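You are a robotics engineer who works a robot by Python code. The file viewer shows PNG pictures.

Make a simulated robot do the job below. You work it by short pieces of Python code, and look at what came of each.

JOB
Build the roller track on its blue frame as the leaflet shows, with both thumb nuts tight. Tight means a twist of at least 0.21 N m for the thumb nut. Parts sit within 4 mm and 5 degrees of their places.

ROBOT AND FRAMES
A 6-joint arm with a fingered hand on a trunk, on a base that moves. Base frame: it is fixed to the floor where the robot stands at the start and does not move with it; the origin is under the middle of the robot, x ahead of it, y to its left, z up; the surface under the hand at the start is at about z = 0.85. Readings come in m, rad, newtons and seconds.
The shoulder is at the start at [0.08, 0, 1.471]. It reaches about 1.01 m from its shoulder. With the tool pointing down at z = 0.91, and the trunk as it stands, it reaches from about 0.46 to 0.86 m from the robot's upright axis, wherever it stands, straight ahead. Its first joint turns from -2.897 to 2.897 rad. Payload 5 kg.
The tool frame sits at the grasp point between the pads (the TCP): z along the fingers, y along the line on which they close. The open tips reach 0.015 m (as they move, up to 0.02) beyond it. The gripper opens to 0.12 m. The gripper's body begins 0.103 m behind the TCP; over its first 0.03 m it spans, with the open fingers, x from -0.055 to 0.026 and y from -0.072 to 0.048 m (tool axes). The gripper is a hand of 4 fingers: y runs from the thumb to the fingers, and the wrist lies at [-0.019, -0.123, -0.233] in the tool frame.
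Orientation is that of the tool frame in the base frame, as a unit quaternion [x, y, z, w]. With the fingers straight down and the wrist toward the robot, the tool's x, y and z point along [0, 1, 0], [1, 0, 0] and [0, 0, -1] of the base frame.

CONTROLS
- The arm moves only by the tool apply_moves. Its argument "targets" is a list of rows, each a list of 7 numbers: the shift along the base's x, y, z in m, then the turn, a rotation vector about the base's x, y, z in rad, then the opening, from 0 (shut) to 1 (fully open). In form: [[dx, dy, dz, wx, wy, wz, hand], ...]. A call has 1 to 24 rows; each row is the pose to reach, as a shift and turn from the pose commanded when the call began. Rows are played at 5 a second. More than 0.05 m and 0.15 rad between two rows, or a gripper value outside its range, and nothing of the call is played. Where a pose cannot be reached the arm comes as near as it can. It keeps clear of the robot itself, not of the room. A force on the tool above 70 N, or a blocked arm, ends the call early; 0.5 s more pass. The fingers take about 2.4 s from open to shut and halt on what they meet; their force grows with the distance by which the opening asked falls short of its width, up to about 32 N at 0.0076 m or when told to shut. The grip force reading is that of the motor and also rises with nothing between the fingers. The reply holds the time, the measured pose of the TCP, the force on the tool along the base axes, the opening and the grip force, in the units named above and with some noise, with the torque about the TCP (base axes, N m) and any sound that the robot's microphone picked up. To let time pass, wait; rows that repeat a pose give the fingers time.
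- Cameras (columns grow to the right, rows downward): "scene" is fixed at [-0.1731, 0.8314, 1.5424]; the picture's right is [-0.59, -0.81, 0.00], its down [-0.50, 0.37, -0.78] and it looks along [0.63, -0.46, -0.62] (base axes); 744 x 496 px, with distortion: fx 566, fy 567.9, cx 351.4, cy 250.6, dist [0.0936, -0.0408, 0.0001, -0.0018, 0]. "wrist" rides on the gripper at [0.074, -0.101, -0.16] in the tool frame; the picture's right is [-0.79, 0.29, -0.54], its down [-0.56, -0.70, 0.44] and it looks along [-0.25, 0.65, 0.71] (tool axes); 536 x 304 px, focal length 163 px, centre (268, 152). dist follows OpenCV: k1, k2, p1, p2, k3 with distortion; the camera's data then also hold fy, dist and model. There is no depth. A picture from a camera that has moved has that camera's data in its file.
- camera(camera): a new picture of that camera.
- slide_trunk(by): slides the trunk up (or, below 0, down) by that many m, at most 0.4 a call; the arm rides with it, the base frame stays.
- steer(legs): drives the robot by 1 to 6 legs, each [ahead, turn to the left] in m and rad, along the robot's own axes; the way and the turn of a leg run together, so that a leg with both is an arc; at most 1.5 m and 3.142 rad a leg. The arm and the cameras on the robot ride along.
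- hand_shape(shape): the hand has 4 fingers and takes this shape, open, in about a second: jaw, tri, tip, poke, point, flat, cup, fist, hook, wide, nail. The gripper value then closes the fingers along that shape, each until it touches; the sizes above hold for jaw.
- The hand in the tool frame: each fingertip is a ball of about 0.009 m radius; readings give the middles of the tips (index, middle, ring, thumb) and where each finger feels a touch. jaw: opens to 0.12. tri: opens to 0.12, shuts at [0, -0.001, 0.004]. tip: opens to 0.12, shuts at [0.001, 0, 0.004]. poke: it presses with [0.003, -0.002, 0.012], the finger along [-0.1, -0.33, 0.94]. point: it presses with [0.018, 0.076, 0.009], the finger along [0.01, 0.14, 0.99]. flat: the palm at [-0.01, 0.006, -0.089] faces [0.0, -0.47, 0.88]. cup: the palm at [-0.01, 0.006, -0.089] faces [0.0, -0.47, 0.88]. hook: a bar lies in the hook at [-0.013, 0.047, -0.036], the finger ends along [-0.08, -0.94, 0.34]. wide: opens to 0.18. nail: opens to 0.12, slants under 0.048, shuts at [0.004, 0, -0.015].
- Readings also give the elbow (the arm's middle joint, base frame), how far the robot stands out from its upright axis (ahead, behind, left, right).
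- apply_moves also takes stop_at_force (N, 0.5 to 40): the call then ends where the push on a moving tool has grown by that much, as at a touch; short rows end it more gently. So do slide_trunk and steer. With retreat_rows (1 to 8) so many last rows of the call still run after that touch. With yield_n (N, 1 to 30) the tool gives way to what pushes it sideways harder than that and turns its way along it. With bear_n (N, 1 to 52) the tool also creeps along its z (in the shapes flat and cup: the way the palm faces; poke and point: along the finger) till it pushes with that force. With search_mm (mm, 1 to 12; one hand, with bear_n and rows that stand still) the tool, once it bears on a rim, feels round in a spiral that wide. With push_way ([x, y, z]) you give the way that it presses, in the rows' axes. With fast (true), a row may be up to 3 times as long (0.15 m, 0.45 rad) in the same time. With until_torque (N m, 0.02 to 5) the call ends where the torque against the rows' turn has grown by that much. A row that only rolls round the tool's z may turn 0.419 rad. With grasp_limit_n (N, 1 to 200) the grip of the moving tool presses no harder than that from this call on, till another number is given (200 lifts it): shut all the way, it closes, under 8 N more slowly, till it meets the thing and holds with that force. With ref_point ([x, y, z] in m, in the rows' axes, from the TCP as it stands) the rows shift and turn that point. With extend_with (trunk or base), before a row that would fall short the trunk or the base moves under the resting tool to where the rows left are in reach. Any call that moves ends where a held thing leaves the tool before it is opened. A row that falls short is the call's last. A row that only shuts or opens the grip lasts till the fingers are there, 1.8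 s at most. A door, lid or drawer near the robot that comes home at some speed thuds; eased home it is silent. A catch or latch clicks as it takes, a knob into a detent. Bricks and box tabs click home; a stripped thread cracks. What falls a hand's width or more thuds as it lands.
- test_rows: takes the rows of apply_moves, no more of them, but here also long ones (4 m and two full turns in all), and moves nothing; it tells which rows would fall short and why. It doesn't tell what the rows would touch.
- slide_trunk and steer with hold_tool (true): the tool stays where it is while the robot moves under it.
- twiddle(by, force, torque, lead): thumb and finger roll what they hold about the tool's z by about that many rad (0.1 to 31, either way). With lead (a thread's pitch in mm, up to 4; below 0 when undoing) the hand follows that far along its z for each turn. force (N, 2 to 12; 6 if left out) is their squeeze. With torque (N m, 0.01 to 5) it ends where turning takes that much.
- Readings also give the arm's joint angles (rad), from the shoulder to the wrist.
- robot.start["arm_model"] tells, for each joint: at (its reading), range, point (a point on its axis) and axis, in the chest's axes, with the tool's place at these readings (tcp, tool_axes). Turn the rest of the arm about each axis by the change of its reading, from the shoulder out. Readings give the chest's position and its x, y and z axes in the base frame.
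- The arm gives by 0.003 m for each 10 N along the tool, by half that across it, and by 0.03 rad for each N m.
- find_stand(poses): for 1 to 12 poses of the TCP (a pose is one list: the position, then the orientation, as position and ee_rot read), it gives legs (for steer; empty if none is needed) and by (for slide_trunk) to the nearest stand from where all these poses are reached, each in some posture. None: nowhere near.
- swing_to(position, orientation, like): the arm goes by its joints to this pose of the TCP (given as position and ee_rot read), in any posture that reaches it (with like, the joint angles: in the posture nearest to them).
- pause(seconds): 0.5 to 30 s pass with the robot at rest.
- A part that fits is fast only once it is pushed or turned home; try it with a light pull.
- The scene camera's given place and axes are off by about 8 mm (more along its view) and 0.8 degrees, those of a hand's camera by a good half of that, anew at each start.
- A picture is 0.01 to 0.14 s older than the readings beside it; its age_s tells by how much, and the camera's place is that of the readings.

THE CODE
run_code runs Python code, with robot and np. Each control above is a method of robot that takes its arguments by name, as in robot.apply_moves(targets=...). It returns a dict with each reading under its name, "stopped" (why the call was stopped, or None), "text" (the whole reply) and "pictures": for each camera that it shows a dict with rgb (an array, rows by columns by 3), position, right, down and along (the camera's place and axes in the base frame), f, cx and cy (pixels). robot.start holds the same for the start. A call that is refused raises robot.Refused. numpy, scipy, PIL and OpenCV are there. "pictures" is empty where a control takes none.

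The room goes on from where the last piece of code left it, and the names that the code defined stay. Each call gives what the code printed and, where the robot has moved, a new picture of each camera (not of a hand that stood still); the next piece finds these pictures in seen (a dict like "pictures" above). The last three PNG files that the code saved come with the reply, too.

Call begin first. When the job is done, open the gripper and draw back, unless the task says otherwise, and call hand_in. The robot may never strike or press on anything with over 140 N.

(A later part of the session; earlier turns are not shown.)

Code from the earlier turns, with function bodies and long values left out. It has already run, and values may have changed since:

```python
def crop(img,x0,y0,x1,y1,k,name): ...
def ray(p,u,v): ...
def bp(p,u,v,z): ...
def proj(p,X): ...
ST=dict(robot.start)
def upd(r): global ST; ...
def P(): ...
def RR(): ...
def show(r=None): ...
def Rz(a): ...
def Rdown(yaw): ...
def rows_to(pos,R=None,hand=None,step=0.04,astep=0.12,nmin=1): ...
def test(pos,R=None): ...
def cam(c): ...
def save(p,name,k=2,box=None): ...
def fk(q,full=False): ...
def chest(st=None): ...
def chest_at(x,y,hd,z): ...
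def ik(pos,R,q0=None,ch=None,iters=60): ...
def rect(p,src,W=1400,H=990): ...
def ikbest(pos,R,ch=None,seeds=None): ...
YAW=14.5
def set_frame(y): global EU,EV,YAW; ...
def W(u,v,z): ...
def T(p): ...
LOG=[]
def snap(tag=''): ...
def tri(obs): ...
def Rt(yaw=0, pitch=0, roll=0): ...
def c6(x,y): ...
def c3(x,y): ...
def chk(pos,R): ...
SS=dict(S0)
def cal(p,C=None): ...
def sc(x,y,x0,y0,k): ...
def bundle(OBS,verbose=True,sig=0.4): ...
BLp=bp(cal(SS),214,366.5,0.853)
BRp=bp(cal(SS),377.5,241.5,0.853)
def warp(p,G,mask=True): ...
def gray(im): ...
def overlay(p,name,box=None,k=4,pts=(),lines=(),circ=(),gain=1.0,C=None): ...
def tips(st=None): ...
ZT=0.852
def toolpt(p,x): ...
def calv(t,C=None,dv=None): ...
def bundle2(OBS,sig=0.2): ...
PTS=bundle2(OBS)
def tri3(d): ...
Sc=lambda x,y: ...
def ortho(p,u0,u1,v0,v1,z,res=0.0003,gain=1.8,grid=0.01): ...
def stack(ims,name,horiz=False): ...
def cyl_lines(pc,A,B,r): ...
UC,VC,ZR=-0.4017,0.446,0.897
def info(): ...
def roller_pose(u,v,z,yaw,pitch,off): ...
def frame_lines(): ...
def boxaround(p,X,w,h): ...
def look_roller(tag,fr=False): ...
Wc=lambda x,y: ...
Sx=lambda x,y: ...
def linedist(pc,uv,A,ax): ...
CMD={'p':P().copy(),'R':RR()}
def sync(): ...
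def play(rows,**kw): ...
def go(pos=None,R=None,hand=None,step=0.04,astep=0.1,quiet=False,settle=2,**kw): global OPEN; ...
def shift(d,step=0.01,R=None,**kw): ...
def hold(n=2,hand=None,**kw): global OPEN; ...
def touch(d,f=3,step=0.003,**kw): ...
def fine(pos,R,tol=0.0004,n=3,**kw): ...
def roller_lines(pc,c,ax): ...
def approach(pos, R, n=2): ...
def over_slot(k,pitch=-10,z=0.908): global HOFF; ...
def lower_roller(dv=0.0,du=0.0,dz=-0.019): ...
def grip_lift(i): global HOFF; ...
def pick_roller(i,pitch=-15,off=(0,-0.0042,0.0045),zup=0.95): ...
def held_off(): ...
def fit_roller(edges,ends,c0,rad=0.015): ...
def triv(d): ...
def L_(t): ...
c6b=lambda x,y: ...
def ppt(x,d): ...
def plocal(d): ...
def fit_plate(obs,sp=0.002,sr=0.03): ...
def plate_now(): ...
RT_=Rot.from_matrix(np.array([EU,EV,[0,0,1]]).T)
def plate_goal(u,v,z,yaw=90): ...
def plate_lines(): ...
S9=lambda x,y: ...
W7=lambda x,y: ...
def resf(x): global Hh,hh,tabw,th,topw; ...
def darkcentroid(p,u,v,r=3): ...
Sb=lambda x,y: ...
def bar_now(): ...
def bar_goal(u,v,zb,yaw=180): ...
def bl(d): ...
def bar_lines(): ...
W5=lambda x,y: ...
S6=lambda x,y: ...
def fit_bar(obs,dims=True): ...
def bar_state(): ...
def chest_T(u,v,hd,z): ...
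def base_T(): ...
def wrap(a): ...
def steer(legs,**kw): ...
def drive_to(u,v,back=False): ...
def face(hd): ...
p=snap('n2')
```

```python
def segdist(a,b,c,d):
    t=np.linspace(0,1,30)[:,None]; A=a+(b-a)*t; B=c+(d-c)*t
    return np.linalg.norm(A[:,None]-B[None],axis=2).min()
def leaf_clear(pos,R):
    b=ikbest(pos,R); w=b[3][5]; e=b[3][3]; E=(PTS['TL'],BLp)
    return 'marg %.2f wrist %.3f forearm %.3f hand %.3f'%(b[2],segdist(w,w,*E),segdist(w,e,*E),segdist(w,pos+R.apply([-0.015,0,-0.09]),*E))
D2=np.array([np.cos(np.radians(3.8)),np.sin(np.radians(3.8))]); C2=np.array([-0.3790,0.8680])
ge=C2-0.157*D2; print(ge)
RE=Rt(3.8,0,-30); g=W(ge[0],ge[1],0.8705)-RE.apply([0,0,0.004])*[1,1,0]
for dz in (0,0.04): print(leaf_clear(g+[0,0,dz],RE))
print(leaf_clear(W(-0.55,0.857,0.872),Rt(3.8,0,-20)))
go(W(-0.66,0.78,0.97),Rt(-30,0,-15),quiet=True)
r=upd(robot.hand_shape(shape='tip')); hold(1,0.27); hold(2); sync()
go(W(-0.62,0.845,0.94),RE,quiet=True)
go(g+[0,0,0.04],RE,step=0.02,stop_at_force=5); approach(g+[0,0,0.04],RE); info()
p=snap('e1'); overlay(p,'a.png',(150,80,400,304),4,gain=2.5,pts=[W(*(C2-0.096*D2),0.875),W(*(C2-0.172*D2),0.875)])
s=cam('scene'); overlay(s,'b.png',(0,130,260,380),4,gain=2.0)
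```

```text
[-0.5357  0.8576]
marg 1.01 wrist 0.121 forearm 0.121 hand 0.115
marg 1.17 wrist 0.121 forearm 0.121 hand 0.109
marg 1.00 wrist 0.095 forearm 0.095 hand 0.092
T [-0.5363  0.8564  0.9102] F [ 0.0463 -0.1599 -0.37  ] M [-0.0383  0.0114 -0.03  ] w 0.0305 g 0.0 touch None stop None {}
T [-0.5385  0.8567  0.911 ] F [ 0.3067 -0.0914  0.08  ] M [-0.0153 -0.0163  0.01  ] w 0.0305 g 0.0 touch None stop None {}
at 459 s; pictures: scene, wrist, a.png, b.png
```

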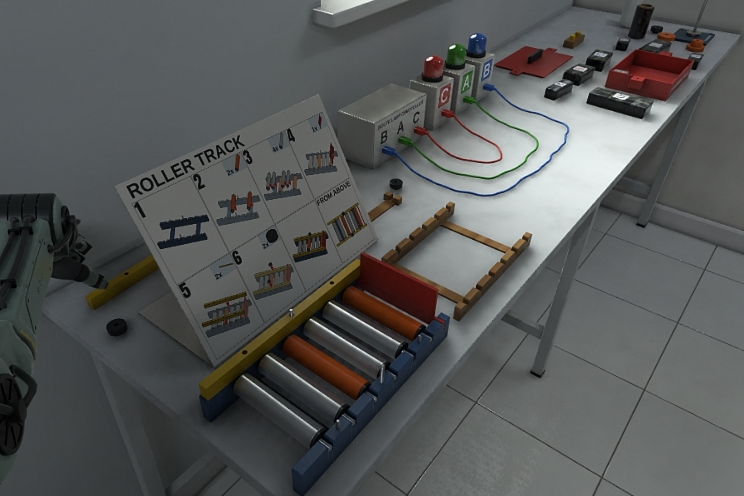

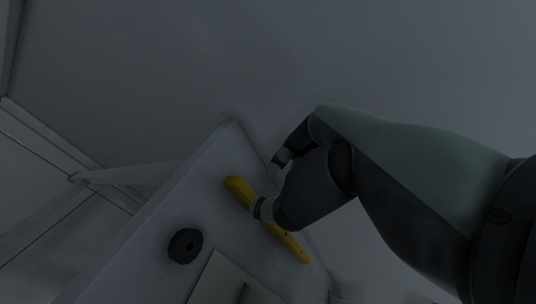

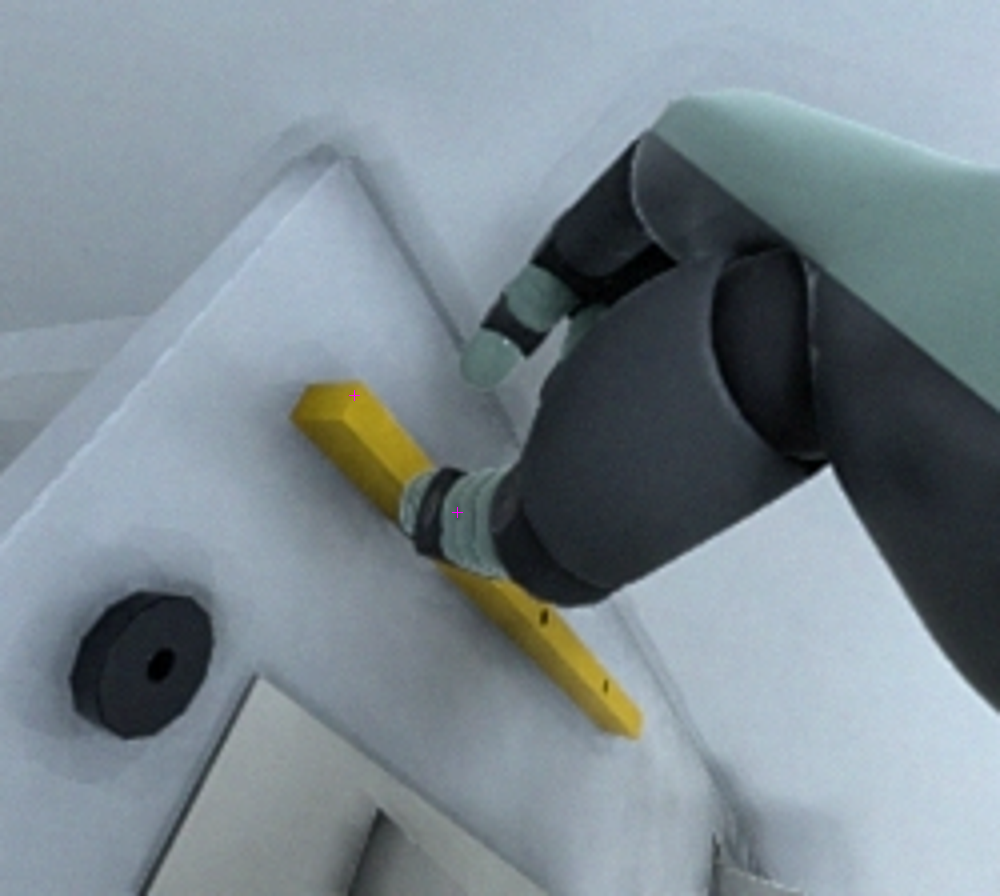

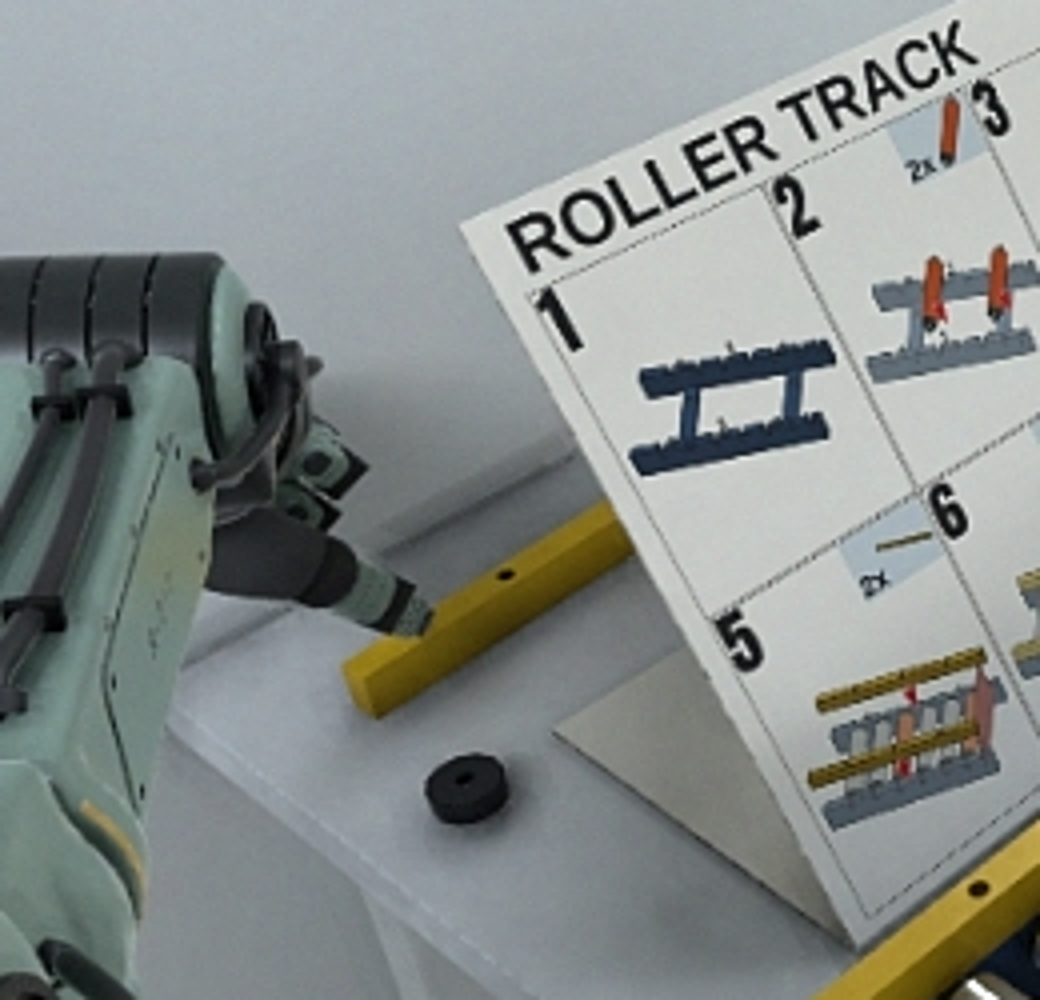

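```python
r=touch(g+W(0.003,0,0)-CMD['p'],3,0.003); hold(2); info(); print(T(tips()))
if P()[2]<0.874:
    hold(1,0.0,grasp_limit_n=14); hold(4); info(); print(ST['fingertips'])
    r=shift(W(*(-0.08*D2),0.001),step=0.008,stop_at_force=8); hold(2); info()
p=snap('e2'); overlay(p,'a.png',(150,80,400,304),4,gain=2.5)
s=cam('scene'); overlay(s,'b.png',(0,130,260,380),4,gain=2.0)
```

```text
T [-0.5332  0.8581  0.869 ] F [-0.1024 -0.0634 -0.17  ] M [ 0.0355 -0.021   0.01  ] w 0.0305 g 0.0 touch None stop None {}
[[-0.5326  0.883   0.8645]
 [-0.5513  0.8531  0.9234]
 [-0.5371  0.8491  0.9427]
 [-0.5296  0.8323  0.8657]]
T [-0.5332  0.8581  0.8688] F [-0.1666 -0.0338  0.03  ] M [ 0.0039 -0.022   0.01  ] w 0.0135 g 13.3 touch [[0.0027, 0.0092, 0.0042], None, None, [0.0003, -0.0052, 0.0029]] stop None {}
[[0.0021, 0.0145, 0.0043], [-0.011, -0.003, -0.0688], [-0.033, -0.0068, -0.0784], [0.0001, -0.0127, 0.003]]
T [-0.6146  0.8528  0.8695] F [-0.0158  0.2969 -0.06  ] M [-0.0306 -0.0326  0.01  ] w 0.0134 g 14.6 touch [[0.0028, 0.0104, 0.004], None, None, [-0.0004, -0.0046, 0.0033]] stop None {}
T [-0.6146  0.8528  0.8695] F [-0.4443 -0.0554 -0.06  ] M [-0.0383  0.0114  0.02  ] w 0.0134 g 14.1 touch [[0.0023, 0.01, 0.0049], None, None, [0.0001, -0.0039, 0.0027]] stop None {}
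at 471 s; pictures: scene, wrist, a.png, b.png
```

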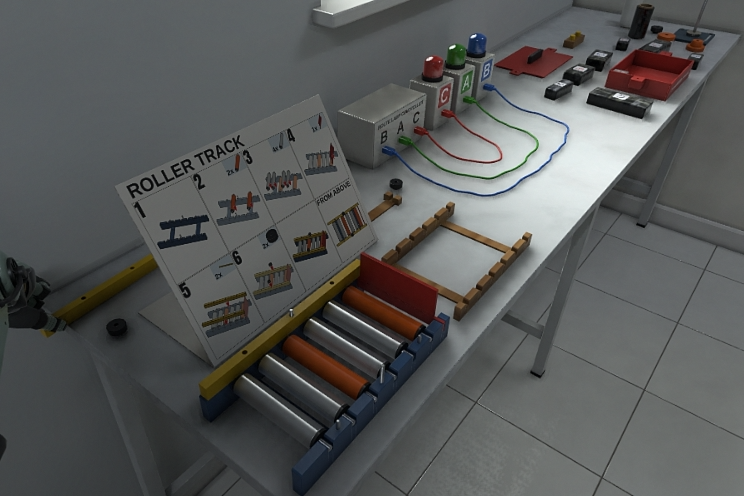

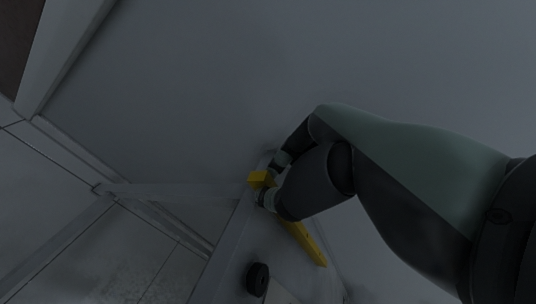

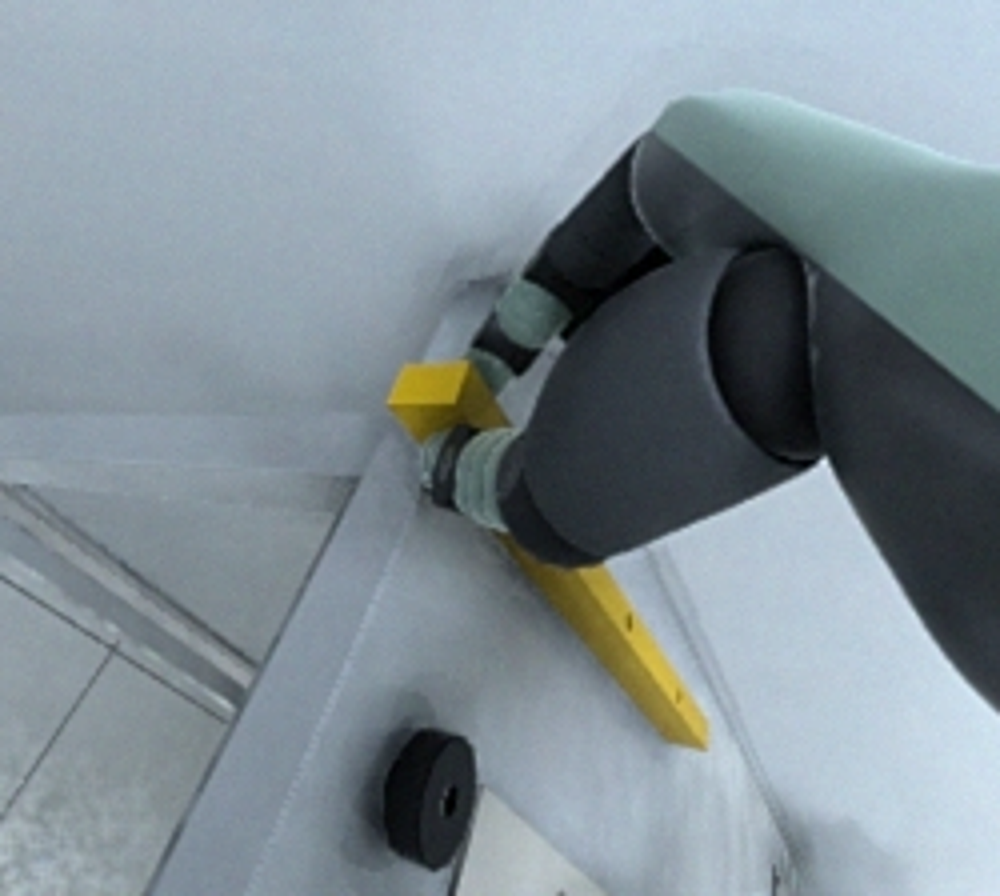

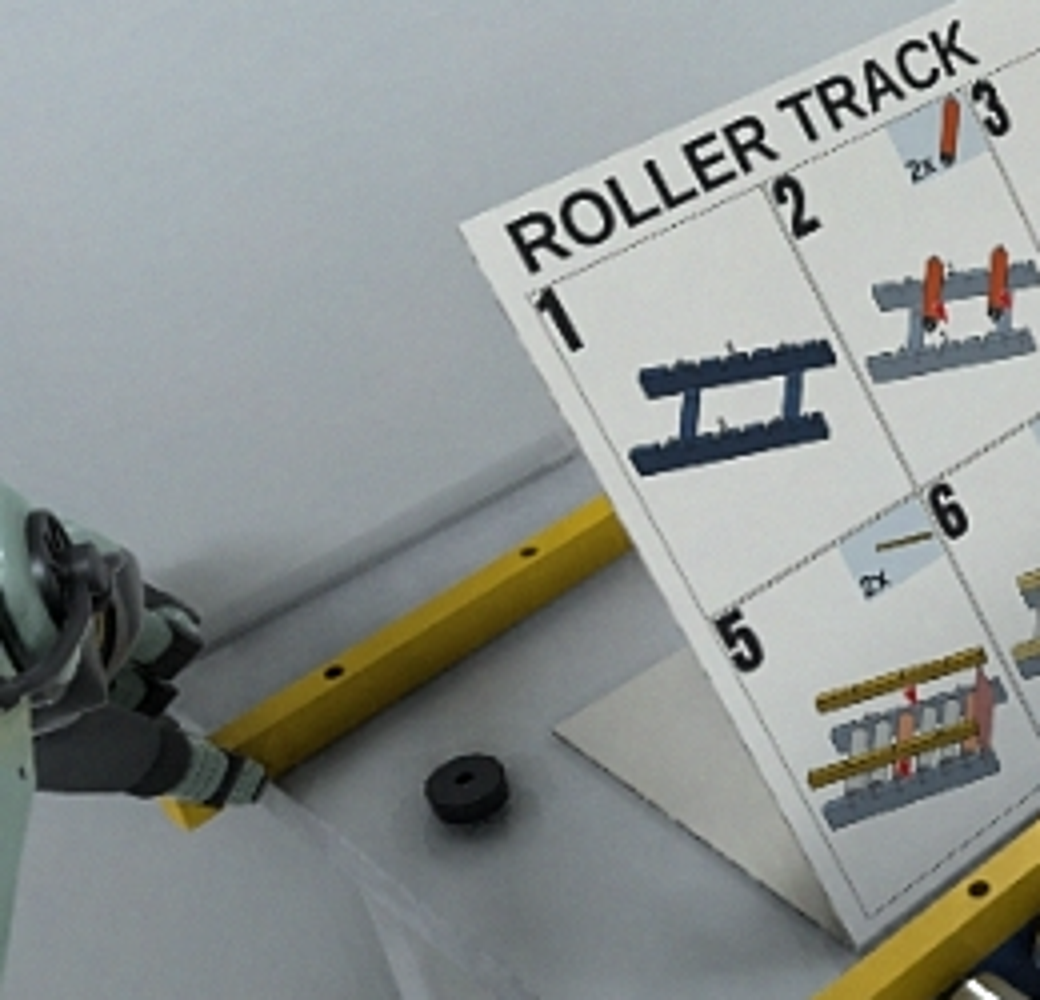

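```python
print('centre',T(bp(cal(s),*sc(528,552,0,130,4),0.875)),'edge',T(bp(cal(SS),60,325,ZT)),T(bp(cal(SS),100,356,ZT)))
r=shift(W(*(-0.09*D2),0.0),step=0.008,stop_at_force=8); hold(2); info()
hold(1,0.27); hold(2); info()
r=shift([0,0,0.06],step=0.012)
p=snap('e3'); overlay(p,'a.png',(150,80,400,304),4,gain=2.5)
s=cam('scene'); overlay(s,'b.png',(0,180,260,430),4,gain=2.0)
```

```text
centre [-0.4585  0.8686  0.875 ] edge [-0.6029  0.8588  0.852 ] [-0.6013  0.7498  0.852 ]
T [-0.7042  0.8475  0.8712] F [ 0.1509  0.2263 -0.32  ] M [ 0.    0.   -0.03] w 0.0134 g 13.9 touch [[0.002, 0.0097, 0.004], None, None, [-0.0003, -0.0054, 0.0031]] stop None {}
T [-0.7041  0.8473  0.8707] F [-0.4033  0.0472 -0.9   ] M [-0.0057 -0.0192  0.01  ] w 0.0134 g 14.1 touch [[0.0027, 0.0095, 0.0035], None, None, [0.0001, -0.0052, 0.0027]] stop None {}
T [-0.7042  0.8474  0.871 ] F [0.0151 0.1207 0.23  ] M [-0.0096  0.0029  0.03  ] w 0.0349 g 0.0 touch None stop None {}
T [-0.7038  0.8473  0.9287] F [ 0.1788 -0.3455  0.5   ] M [ 0.0202 -0.0373  0.03  ] w 0.0349 g 0.0 touch None stop None {}
at 480 s; pictures: scene, wrist, a.png, b.png
```

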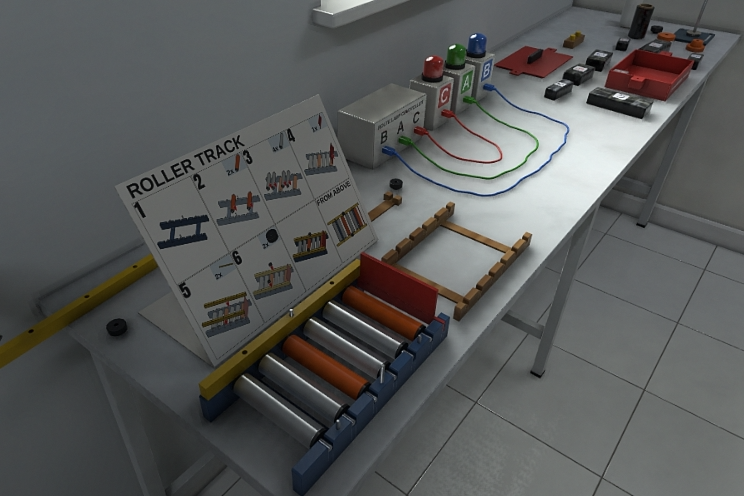

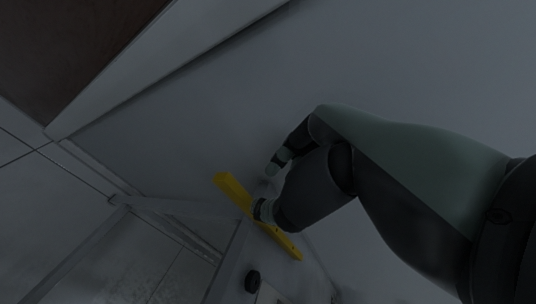

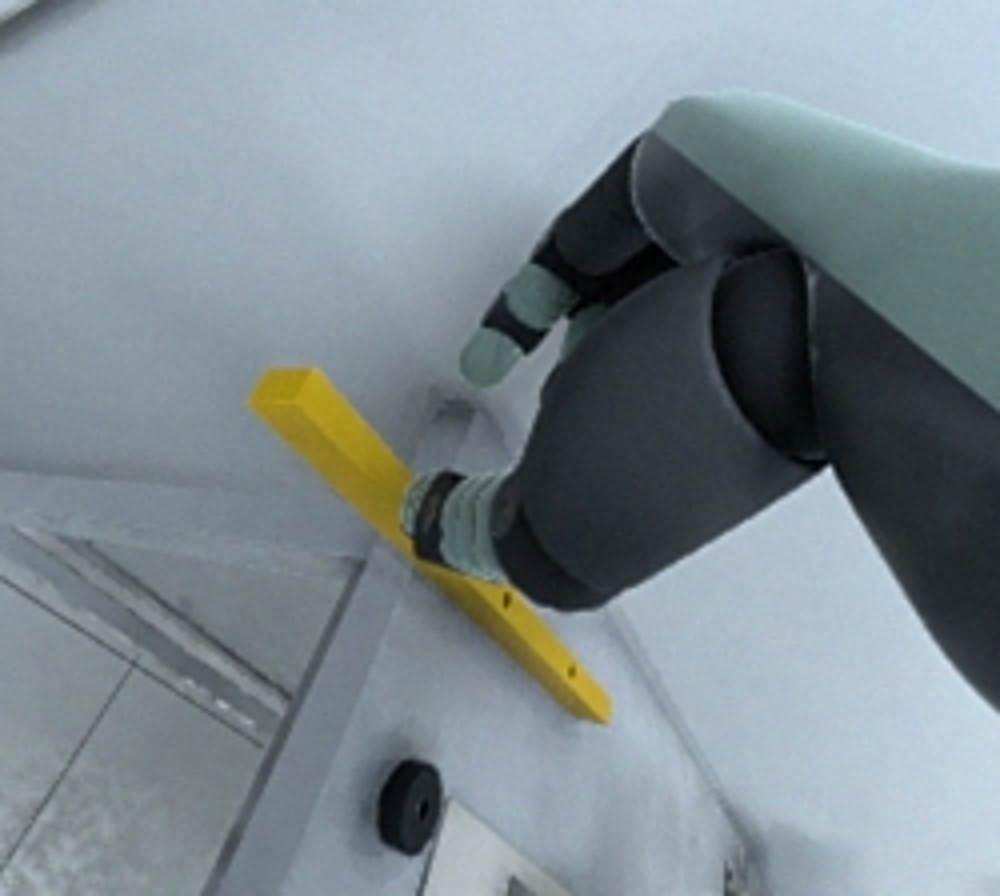

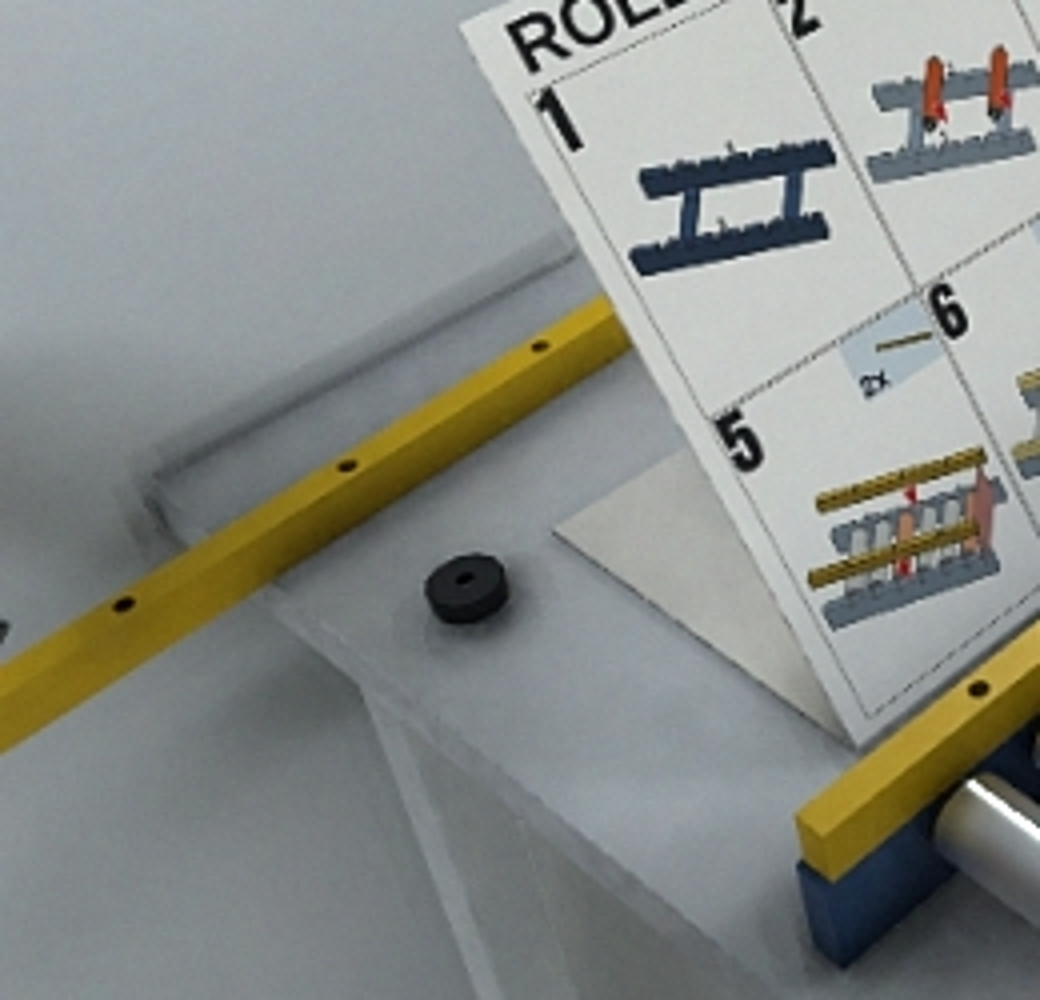

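```python
hs=[T(bp(cal(s),*darkcentroid(s,*sc(x,y,0,180,4),3),0.875)) for x,y in [(123,604),(347,466),(540,346)]]; print(hs)
hw=[T(bp(cal(p),*sc(x,y,150,80,4),0.875)) for x,y in [(507,600),(572,671)]]; print(hw)
C2=np.mean(hs,0)[:2]+[0,-0.0015]; A2=np.degrees(np.arctan2(*(hs[2]-hs[0])[[1,0]])); print(C2,A2)
go(W(-0.68,0.80,0.95),Rt(A2,0,-22),quiet=True)
r=upd(robot.hand_shape(shape='tri')); hold(1,0.25); hold(2); sync()
RE=Rt(A2,2,-19); g=W(C2[0],C2[1],0.8722)-RE.apply([0,0,0.004])*[1,1,0]
print(leaf_clear(g,RE),leaf_clear(g+[0,0,0.04],RE))
go(g+W(-0.04,0,0.05),RE,quiet=True)
go(g+[0,0,0.035],RE,step=0.015,stop_at_force=5); approach(g+[0,0,0.035],RE); info()
p=snap('e4'); overlay(p,'a.png',(100,40,400,304),4,gain=2.5,pts=[W(*(C2+k*0.096*np.array([np.cos(np.radians(A2)),np.sin(np.radians(A2))])),0.875) for k in (-1,0,1)])
s=cam('scene'); overlay(s,'b.png',(0,130,260,380),4,gain=2.0)
```

```text
[array([-0.6446,  0.8552,  0.875 ]), array([-0.5489,  0.8617,  0.875 ]), array([-0.4531,  0.8683,  0.875 ])]
[array([-0.549 ,  0.8584,  0.875 ]), array([-0.4536,  0.8643,  0.875 ])]
[-0.5489  0.8602] 3.8918856823044674
marg 0.99 wrist 0.090 forearm 0.090 hand 0.088 marg 1.15 wrist 0.094 forearm 0.094 hand 0.084
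T [-0.5516  0.8616  0.9064] F [-0.6659  0.1464  0.1   ] M [-0.0287  0.0086 -0.01  ] w 0.0311 g 0.0 touch None stop None {}
T [-0.5497  0.8598  0.9073] F [ 0.2889 -0.3261 -0.2   ] M [-0.0124 -0.0067  0.    ] w 0.0311 g 0.1 touch None stop None {}
at 492 s; pictures: scene, wrist, a.png, b.png
```

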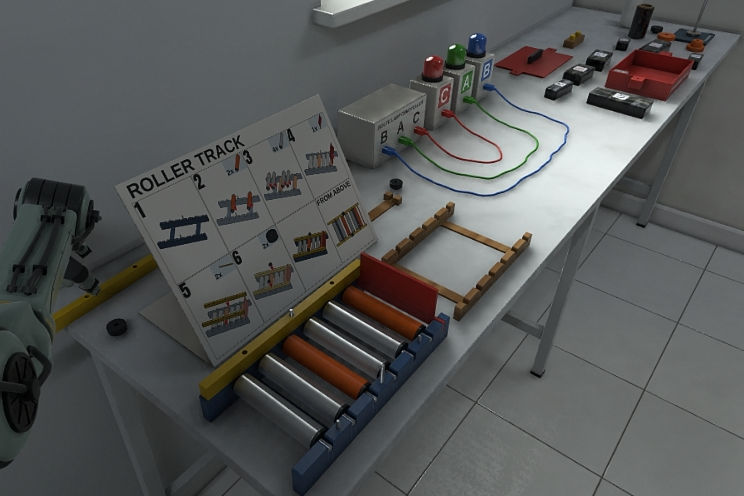

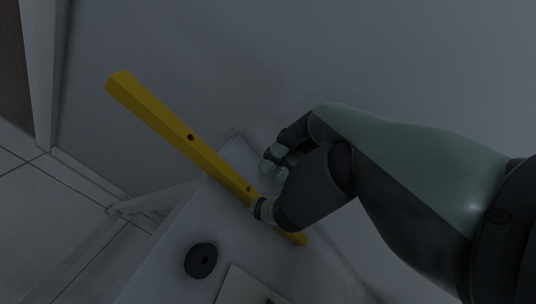

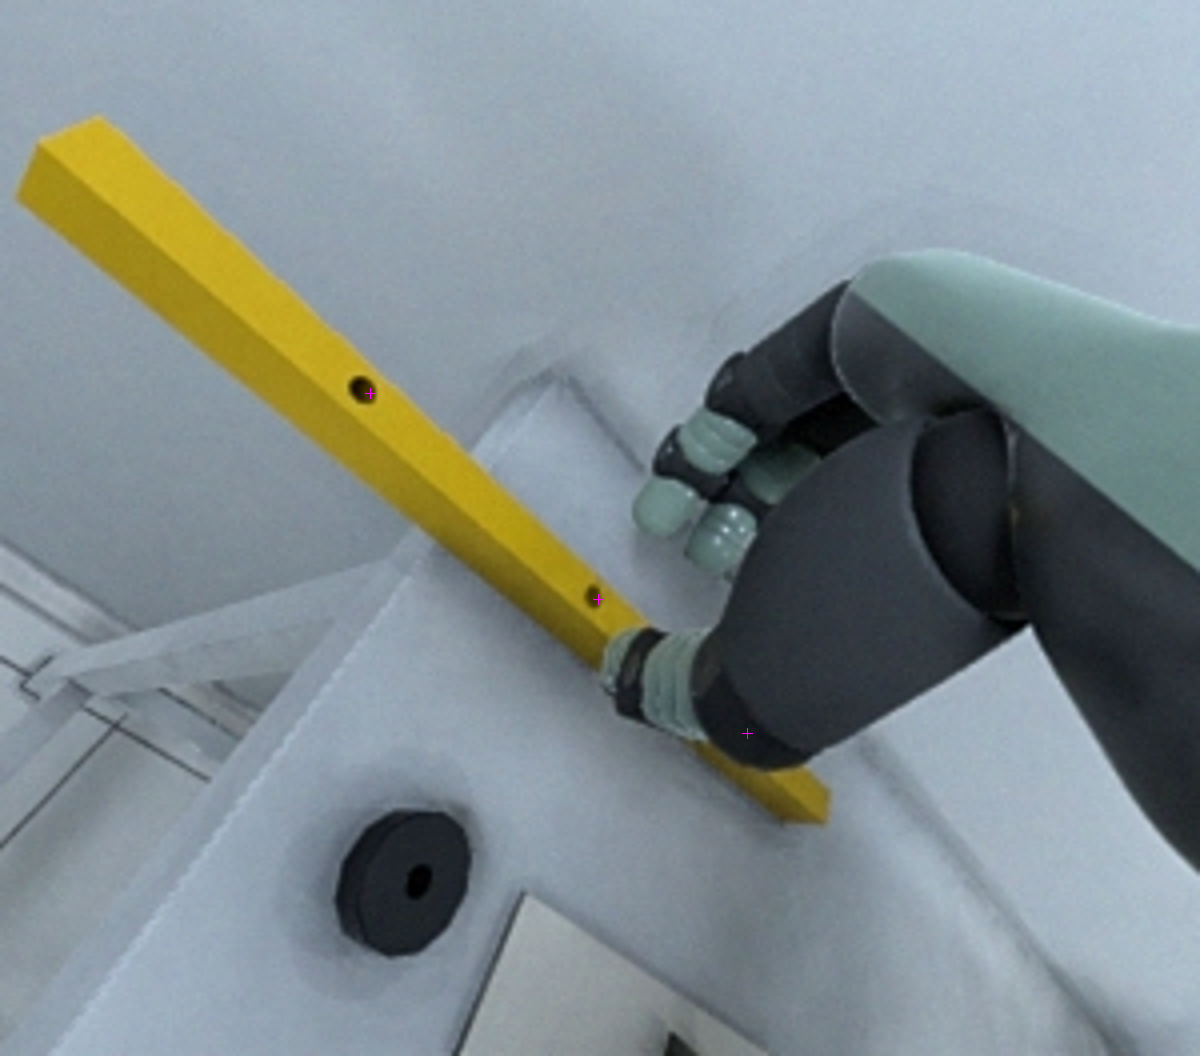

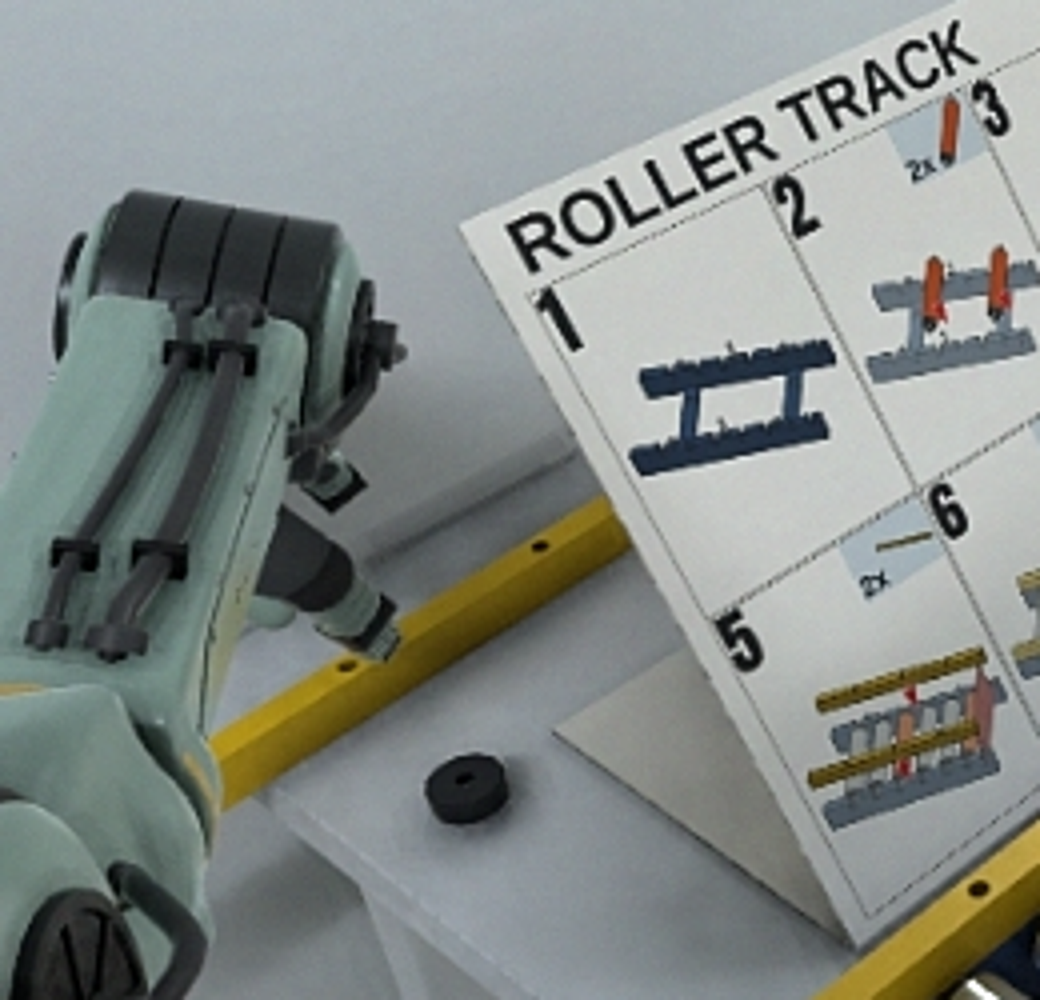

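```python
g=g+W(-0.001,-0.0005,0)
go(g+[0,0,0.010],RE,step=0.005,quiet=True,stop_at_force=4); hold(2); sync()
r=touch(g+[0,0,-0.001]-CMD['p'],3,0.002); hold(2); info(); print(T(tips()))
if P()[2]<0.8735:
    hold(1,0.0,grasp_limit_n=26); hold(4); info(); print(ST['fingertips'])
    BG=dict(pos=P(),R=RR())
    p=snap('e5'); overlay(p,'c.png',(50,20,400,304),3,gain=2.5)
    shift(W(-0.005,0,0.025),step=0.004); hold(3); info()
p=snap('e6'); overlay(p,'a.png',(50,20,400,304),4,gain=2.5)
s=cam('scene'); overlay(s,'b.png',(0,130,260,380),4,gain=2.0)
```

```text
T [-0.5499  0.858   0.8732] F [ 0.0346 -0.0938 -0.02  ] M [-0.0153 -0.0163  0.    ] w 0.0311 g 0.0 touch None stop None {}
[[-0.5606  0.8814  0.8657]
 [-0.5384  0.8831  0.8732]
 [-0.5389  0.8481  0.9451]
 [-0.547   0.833   0.8699]]
T [-0.55    0.858   0.8732] F [-0.2506 -0.1757  0.24  ] M [ 0.0259 -0.0182 -0.01  ] w 0.0087 g 25.9 touch [[0.0114, 0.0056, 0.0036], [-0.0115, 0.006, 0.0042], None, [0.0002, -0.0093, 0.0027]] stop None {}
[[0.0119, 0.0127, 0.0047], [-0.011, 0.0127, 0.0047], [-0.0341, -0.0062, -0.0783], [0.0002, -0.0153, 0.0031]]
T [-0.5561  0.8588  0.895 ] F [ 0.3144 -0.1355 -1.07  ] M [-0.0249 -0.0135  0.    ] w 0.0087 g 25.6 touch [[0.0123, 0.0056, 0.0045], [-0.0111, 0.0057, 0.0039], None, [0.0009, -0.0094, 0.0033]] stop None {}
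T [-0.5561  0.8588  0.8948] F [-0.1764  0.0734 -1.28  ] M [-0.0383  0.0114  0.    ] w 0.0087 g 25.9 touch [[0.0119, 0.0061, 0.0037], [-0.0107, 0.0058, 0.0035], None, [0.0006, -0.0087, 0.0031]] stop None {}
at 503 s; pictures: scene, wrist, c.png, a.png, b.png
```

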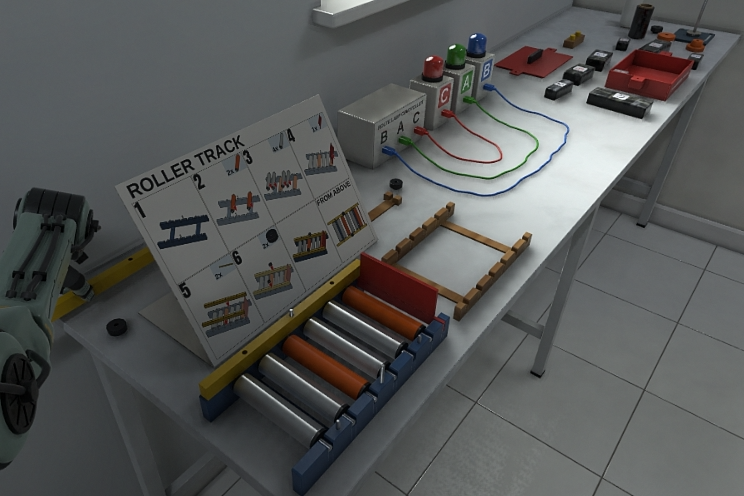

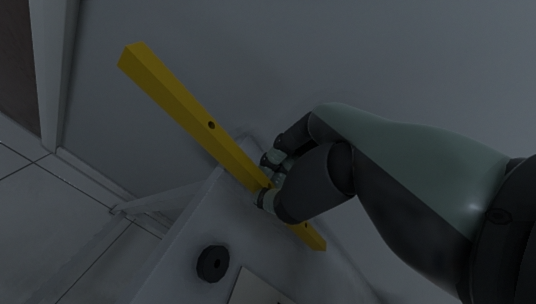

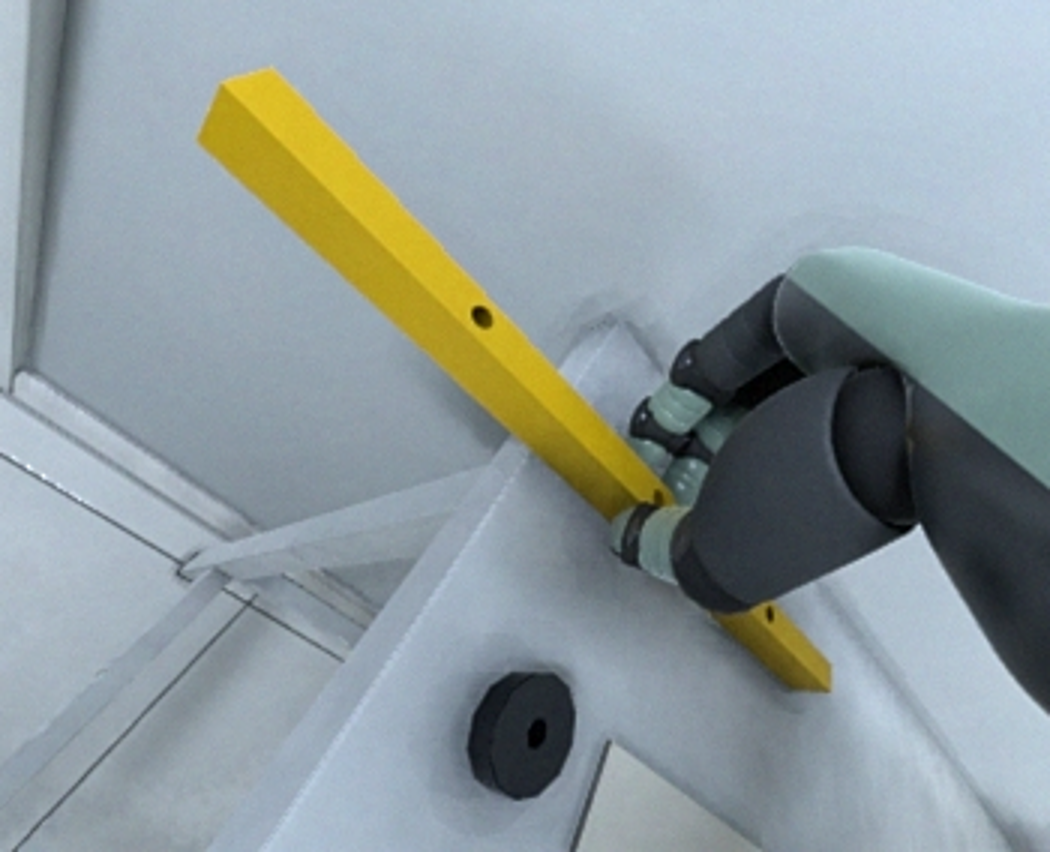

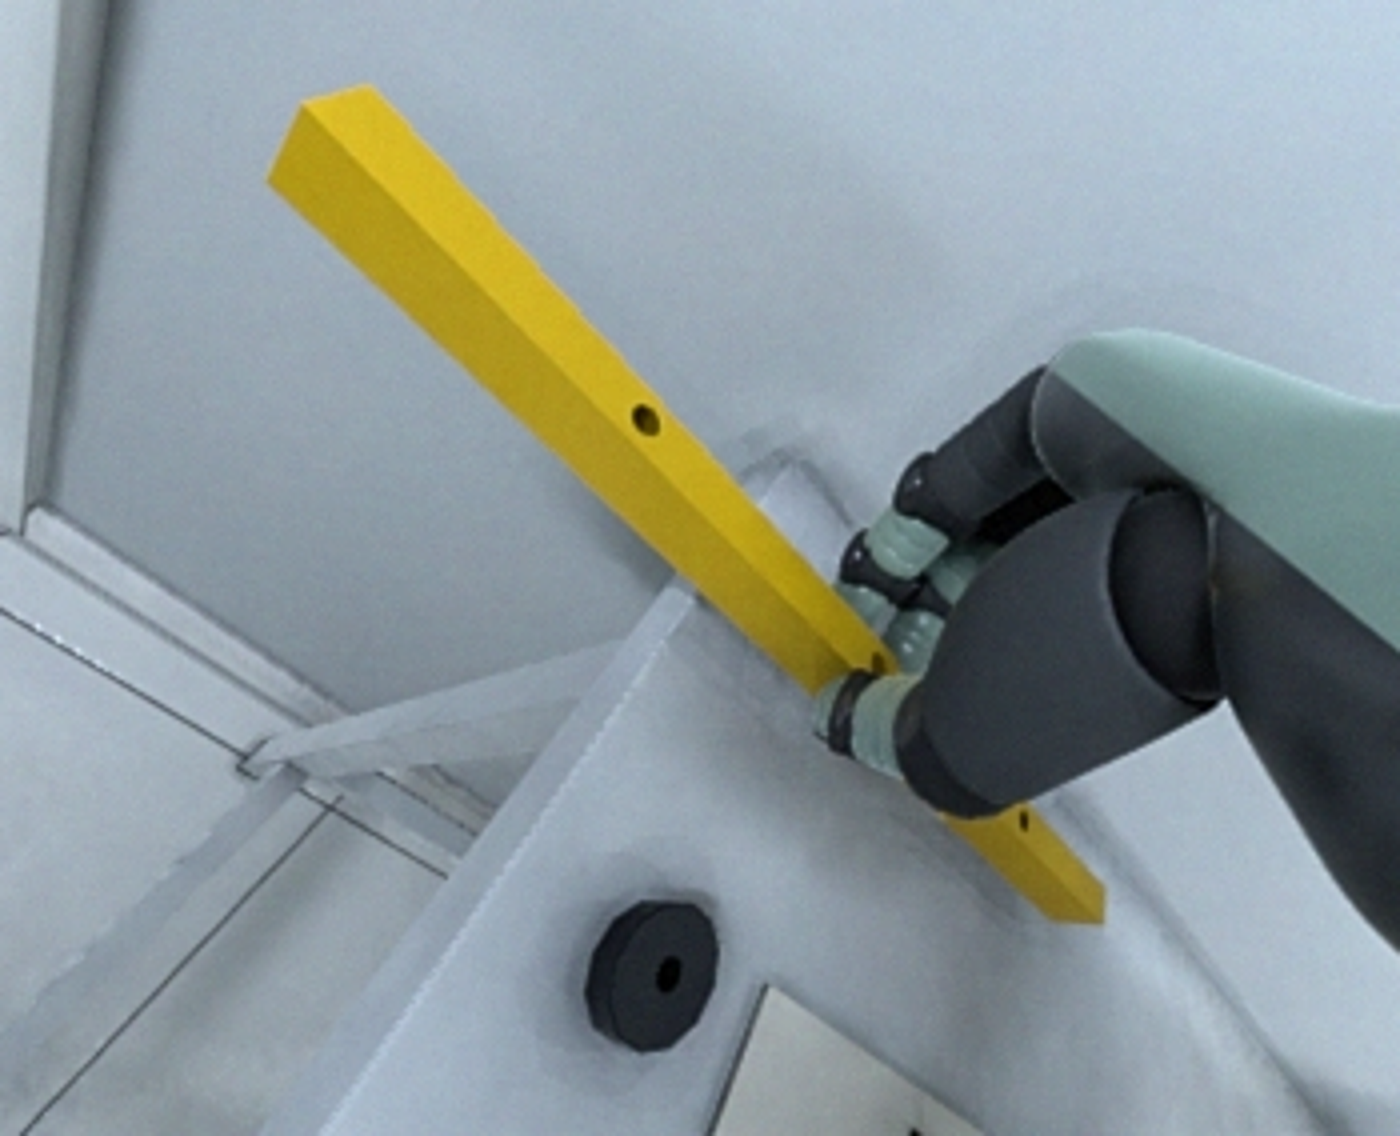

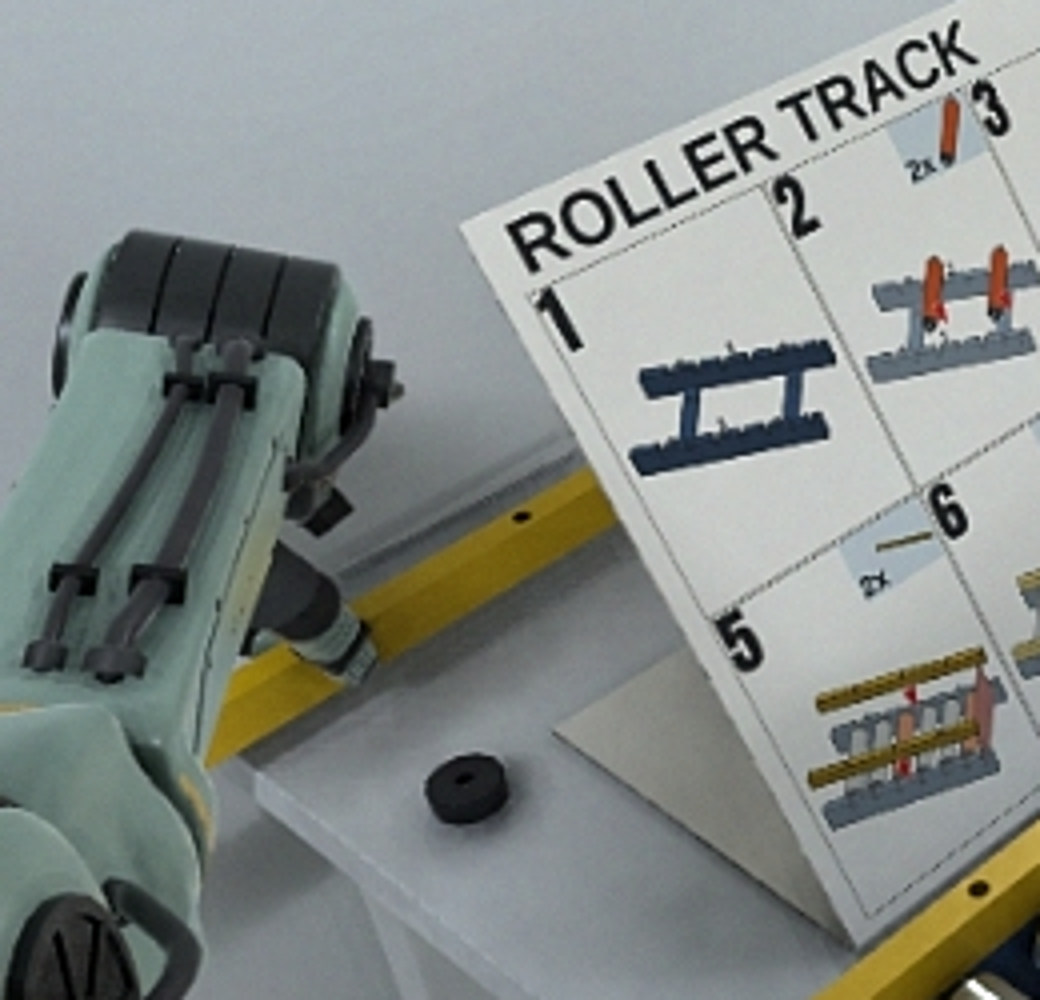

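```python
Rb=RT_*Rz(180+A2)
BH={'t':BG['R'].inv().apply(W(C2[0]-0.001,C2[1]-0.001,0.875)-BG['pos']),'R':BG['R'].inv()*Rb}
p=LOG[-1]; W4=lambda x,y: sc(x,y,50,20,4)
obs=[(p,p['pos'],p['R'],W4(*xy),d) for xy,d in [((303,102),(1,1,0)),((370,83),(1,-1,0)),((267,179),(1,1,1)),((646,420),('hole',1)),((1024,820),('hole',-1)),((1055,922),(-1,1,1)),((1104,923),(-1,1,0)),((1105,888),(-1,-1,0))]]
fit_bar(obs,dims=False)
WPS=[(-0.72,0.845,0.93,183.9),(-0.73,0.72,0.975,165),(-0.58,0.52,0.975,120),(-0.45,0.42,0.975,150),(UC,0.36,0.975,180)]
for w in WPS: print(chk(*bar_goal(*w)))
for w in WPS:
    r=go(*bar_goal(*w),step=0.025,astep=0.06)
    if r['stopped'] or r['short']: break
```

```text
[-0.0017 -0.0028 -0.0028  0.0115 -0.0087 -0.0152  0.1715  0.0074  0.0234] 
 [-0.3  0.   0.4  0.2 -0.3  0.3  0.2 -0.3  0.1 -0.1 -0.8 -0.3  0.2  0.6  0.2 -0.1]
bar bottom centre [-0.5553  0.8569  0.8763] 
 [[-0.9986 -0.0515  0.0084]
 [ 0.0516 -0.9986  0.0114]
 [ 0.0078  0.0118  0.9999]]
(np.float64(0.91), array([-0.8947,  0.3922,  1.1527]), array([-0.7681,  0.7095,  1.1694]))
(np.float64(0.5), array([-0.9335,  0.2918,  1.1481]), array([-0.8194,  0.6074,  1.2144]))
(np.float64(0.43), array([-0.9735,  0.2791,  1.1526]), array([-0.7228,  0.5036,  1.2144]))
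(np.float64(0.64), array([-0.9007,  0.3265,  1.147 ]), array([-0.5655,  0.3344,  1.2144]))
(np.float64(0.37), array([-0.7906,  0.2984,  1.1688]), array([-0.4589,  0.2281,  1.2144]))
T [-0.7212  0.8445  0.9476] F [-0.0791  0.2949 -1.45  ] M [-0.0153 -0.0163  0.03  ] w 0.0087 g 26.4 touch [[0.0122, 0.007, 0.0041], [-0.0113, 0.0059, 0.0035], None, [-0.0006, -0.0075, 0.003]] stop None {}
T [-0.7315  0.7222  0.9923] F [ 0.0902 -0.6425 -0.82  ] M [0.043  0.0393 0.    ] w 0.0087 g 25.9 touch [[0.0117, 0.0065, 0.0042], [-0.0086, 0.0057, 0.0037], None, [0.0021, -0.0095, 0.0031]] stop None {}
T [-0.5793  0.5203  0.9933] F [-0.1121  0.0439 -1.24  ] M [ 0.    0.   -0.02] w 0.0081 g 26.3 touch [[0.0121, 0.0071, 0.0039], [-0.0086, 0.0066, 0.0039], None, [0.0018, -0.0097, 0.0027]] stop None {}
T [-0.4498  0.4222  0.9926] F [-0.0851  0.4845 -1.31  ] M [ 0.023  -0.0277 -0.03  ] w 0.0085 g 26.0 touch [[0.012, 0.0057, 0.0037], [-0.0091, 0.0062, 0.0042], None, [0.0009, -0.0092, 0.0039]] stop None {}
T [-0.403   0.3613  0.9924] F [-0.2362 -0.2322 -0.84  ] M [-0.0096  0.0029 -0.04  ] w 0.0084 g 26.9 touch [[0.0121, 0.0067, 0.0043], [-0.0099, 0.0058, 0.0036], None, [0.0006, -0.009, 0.0027]] stop None {}
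at 519 s; pictures: scene, wrist
```

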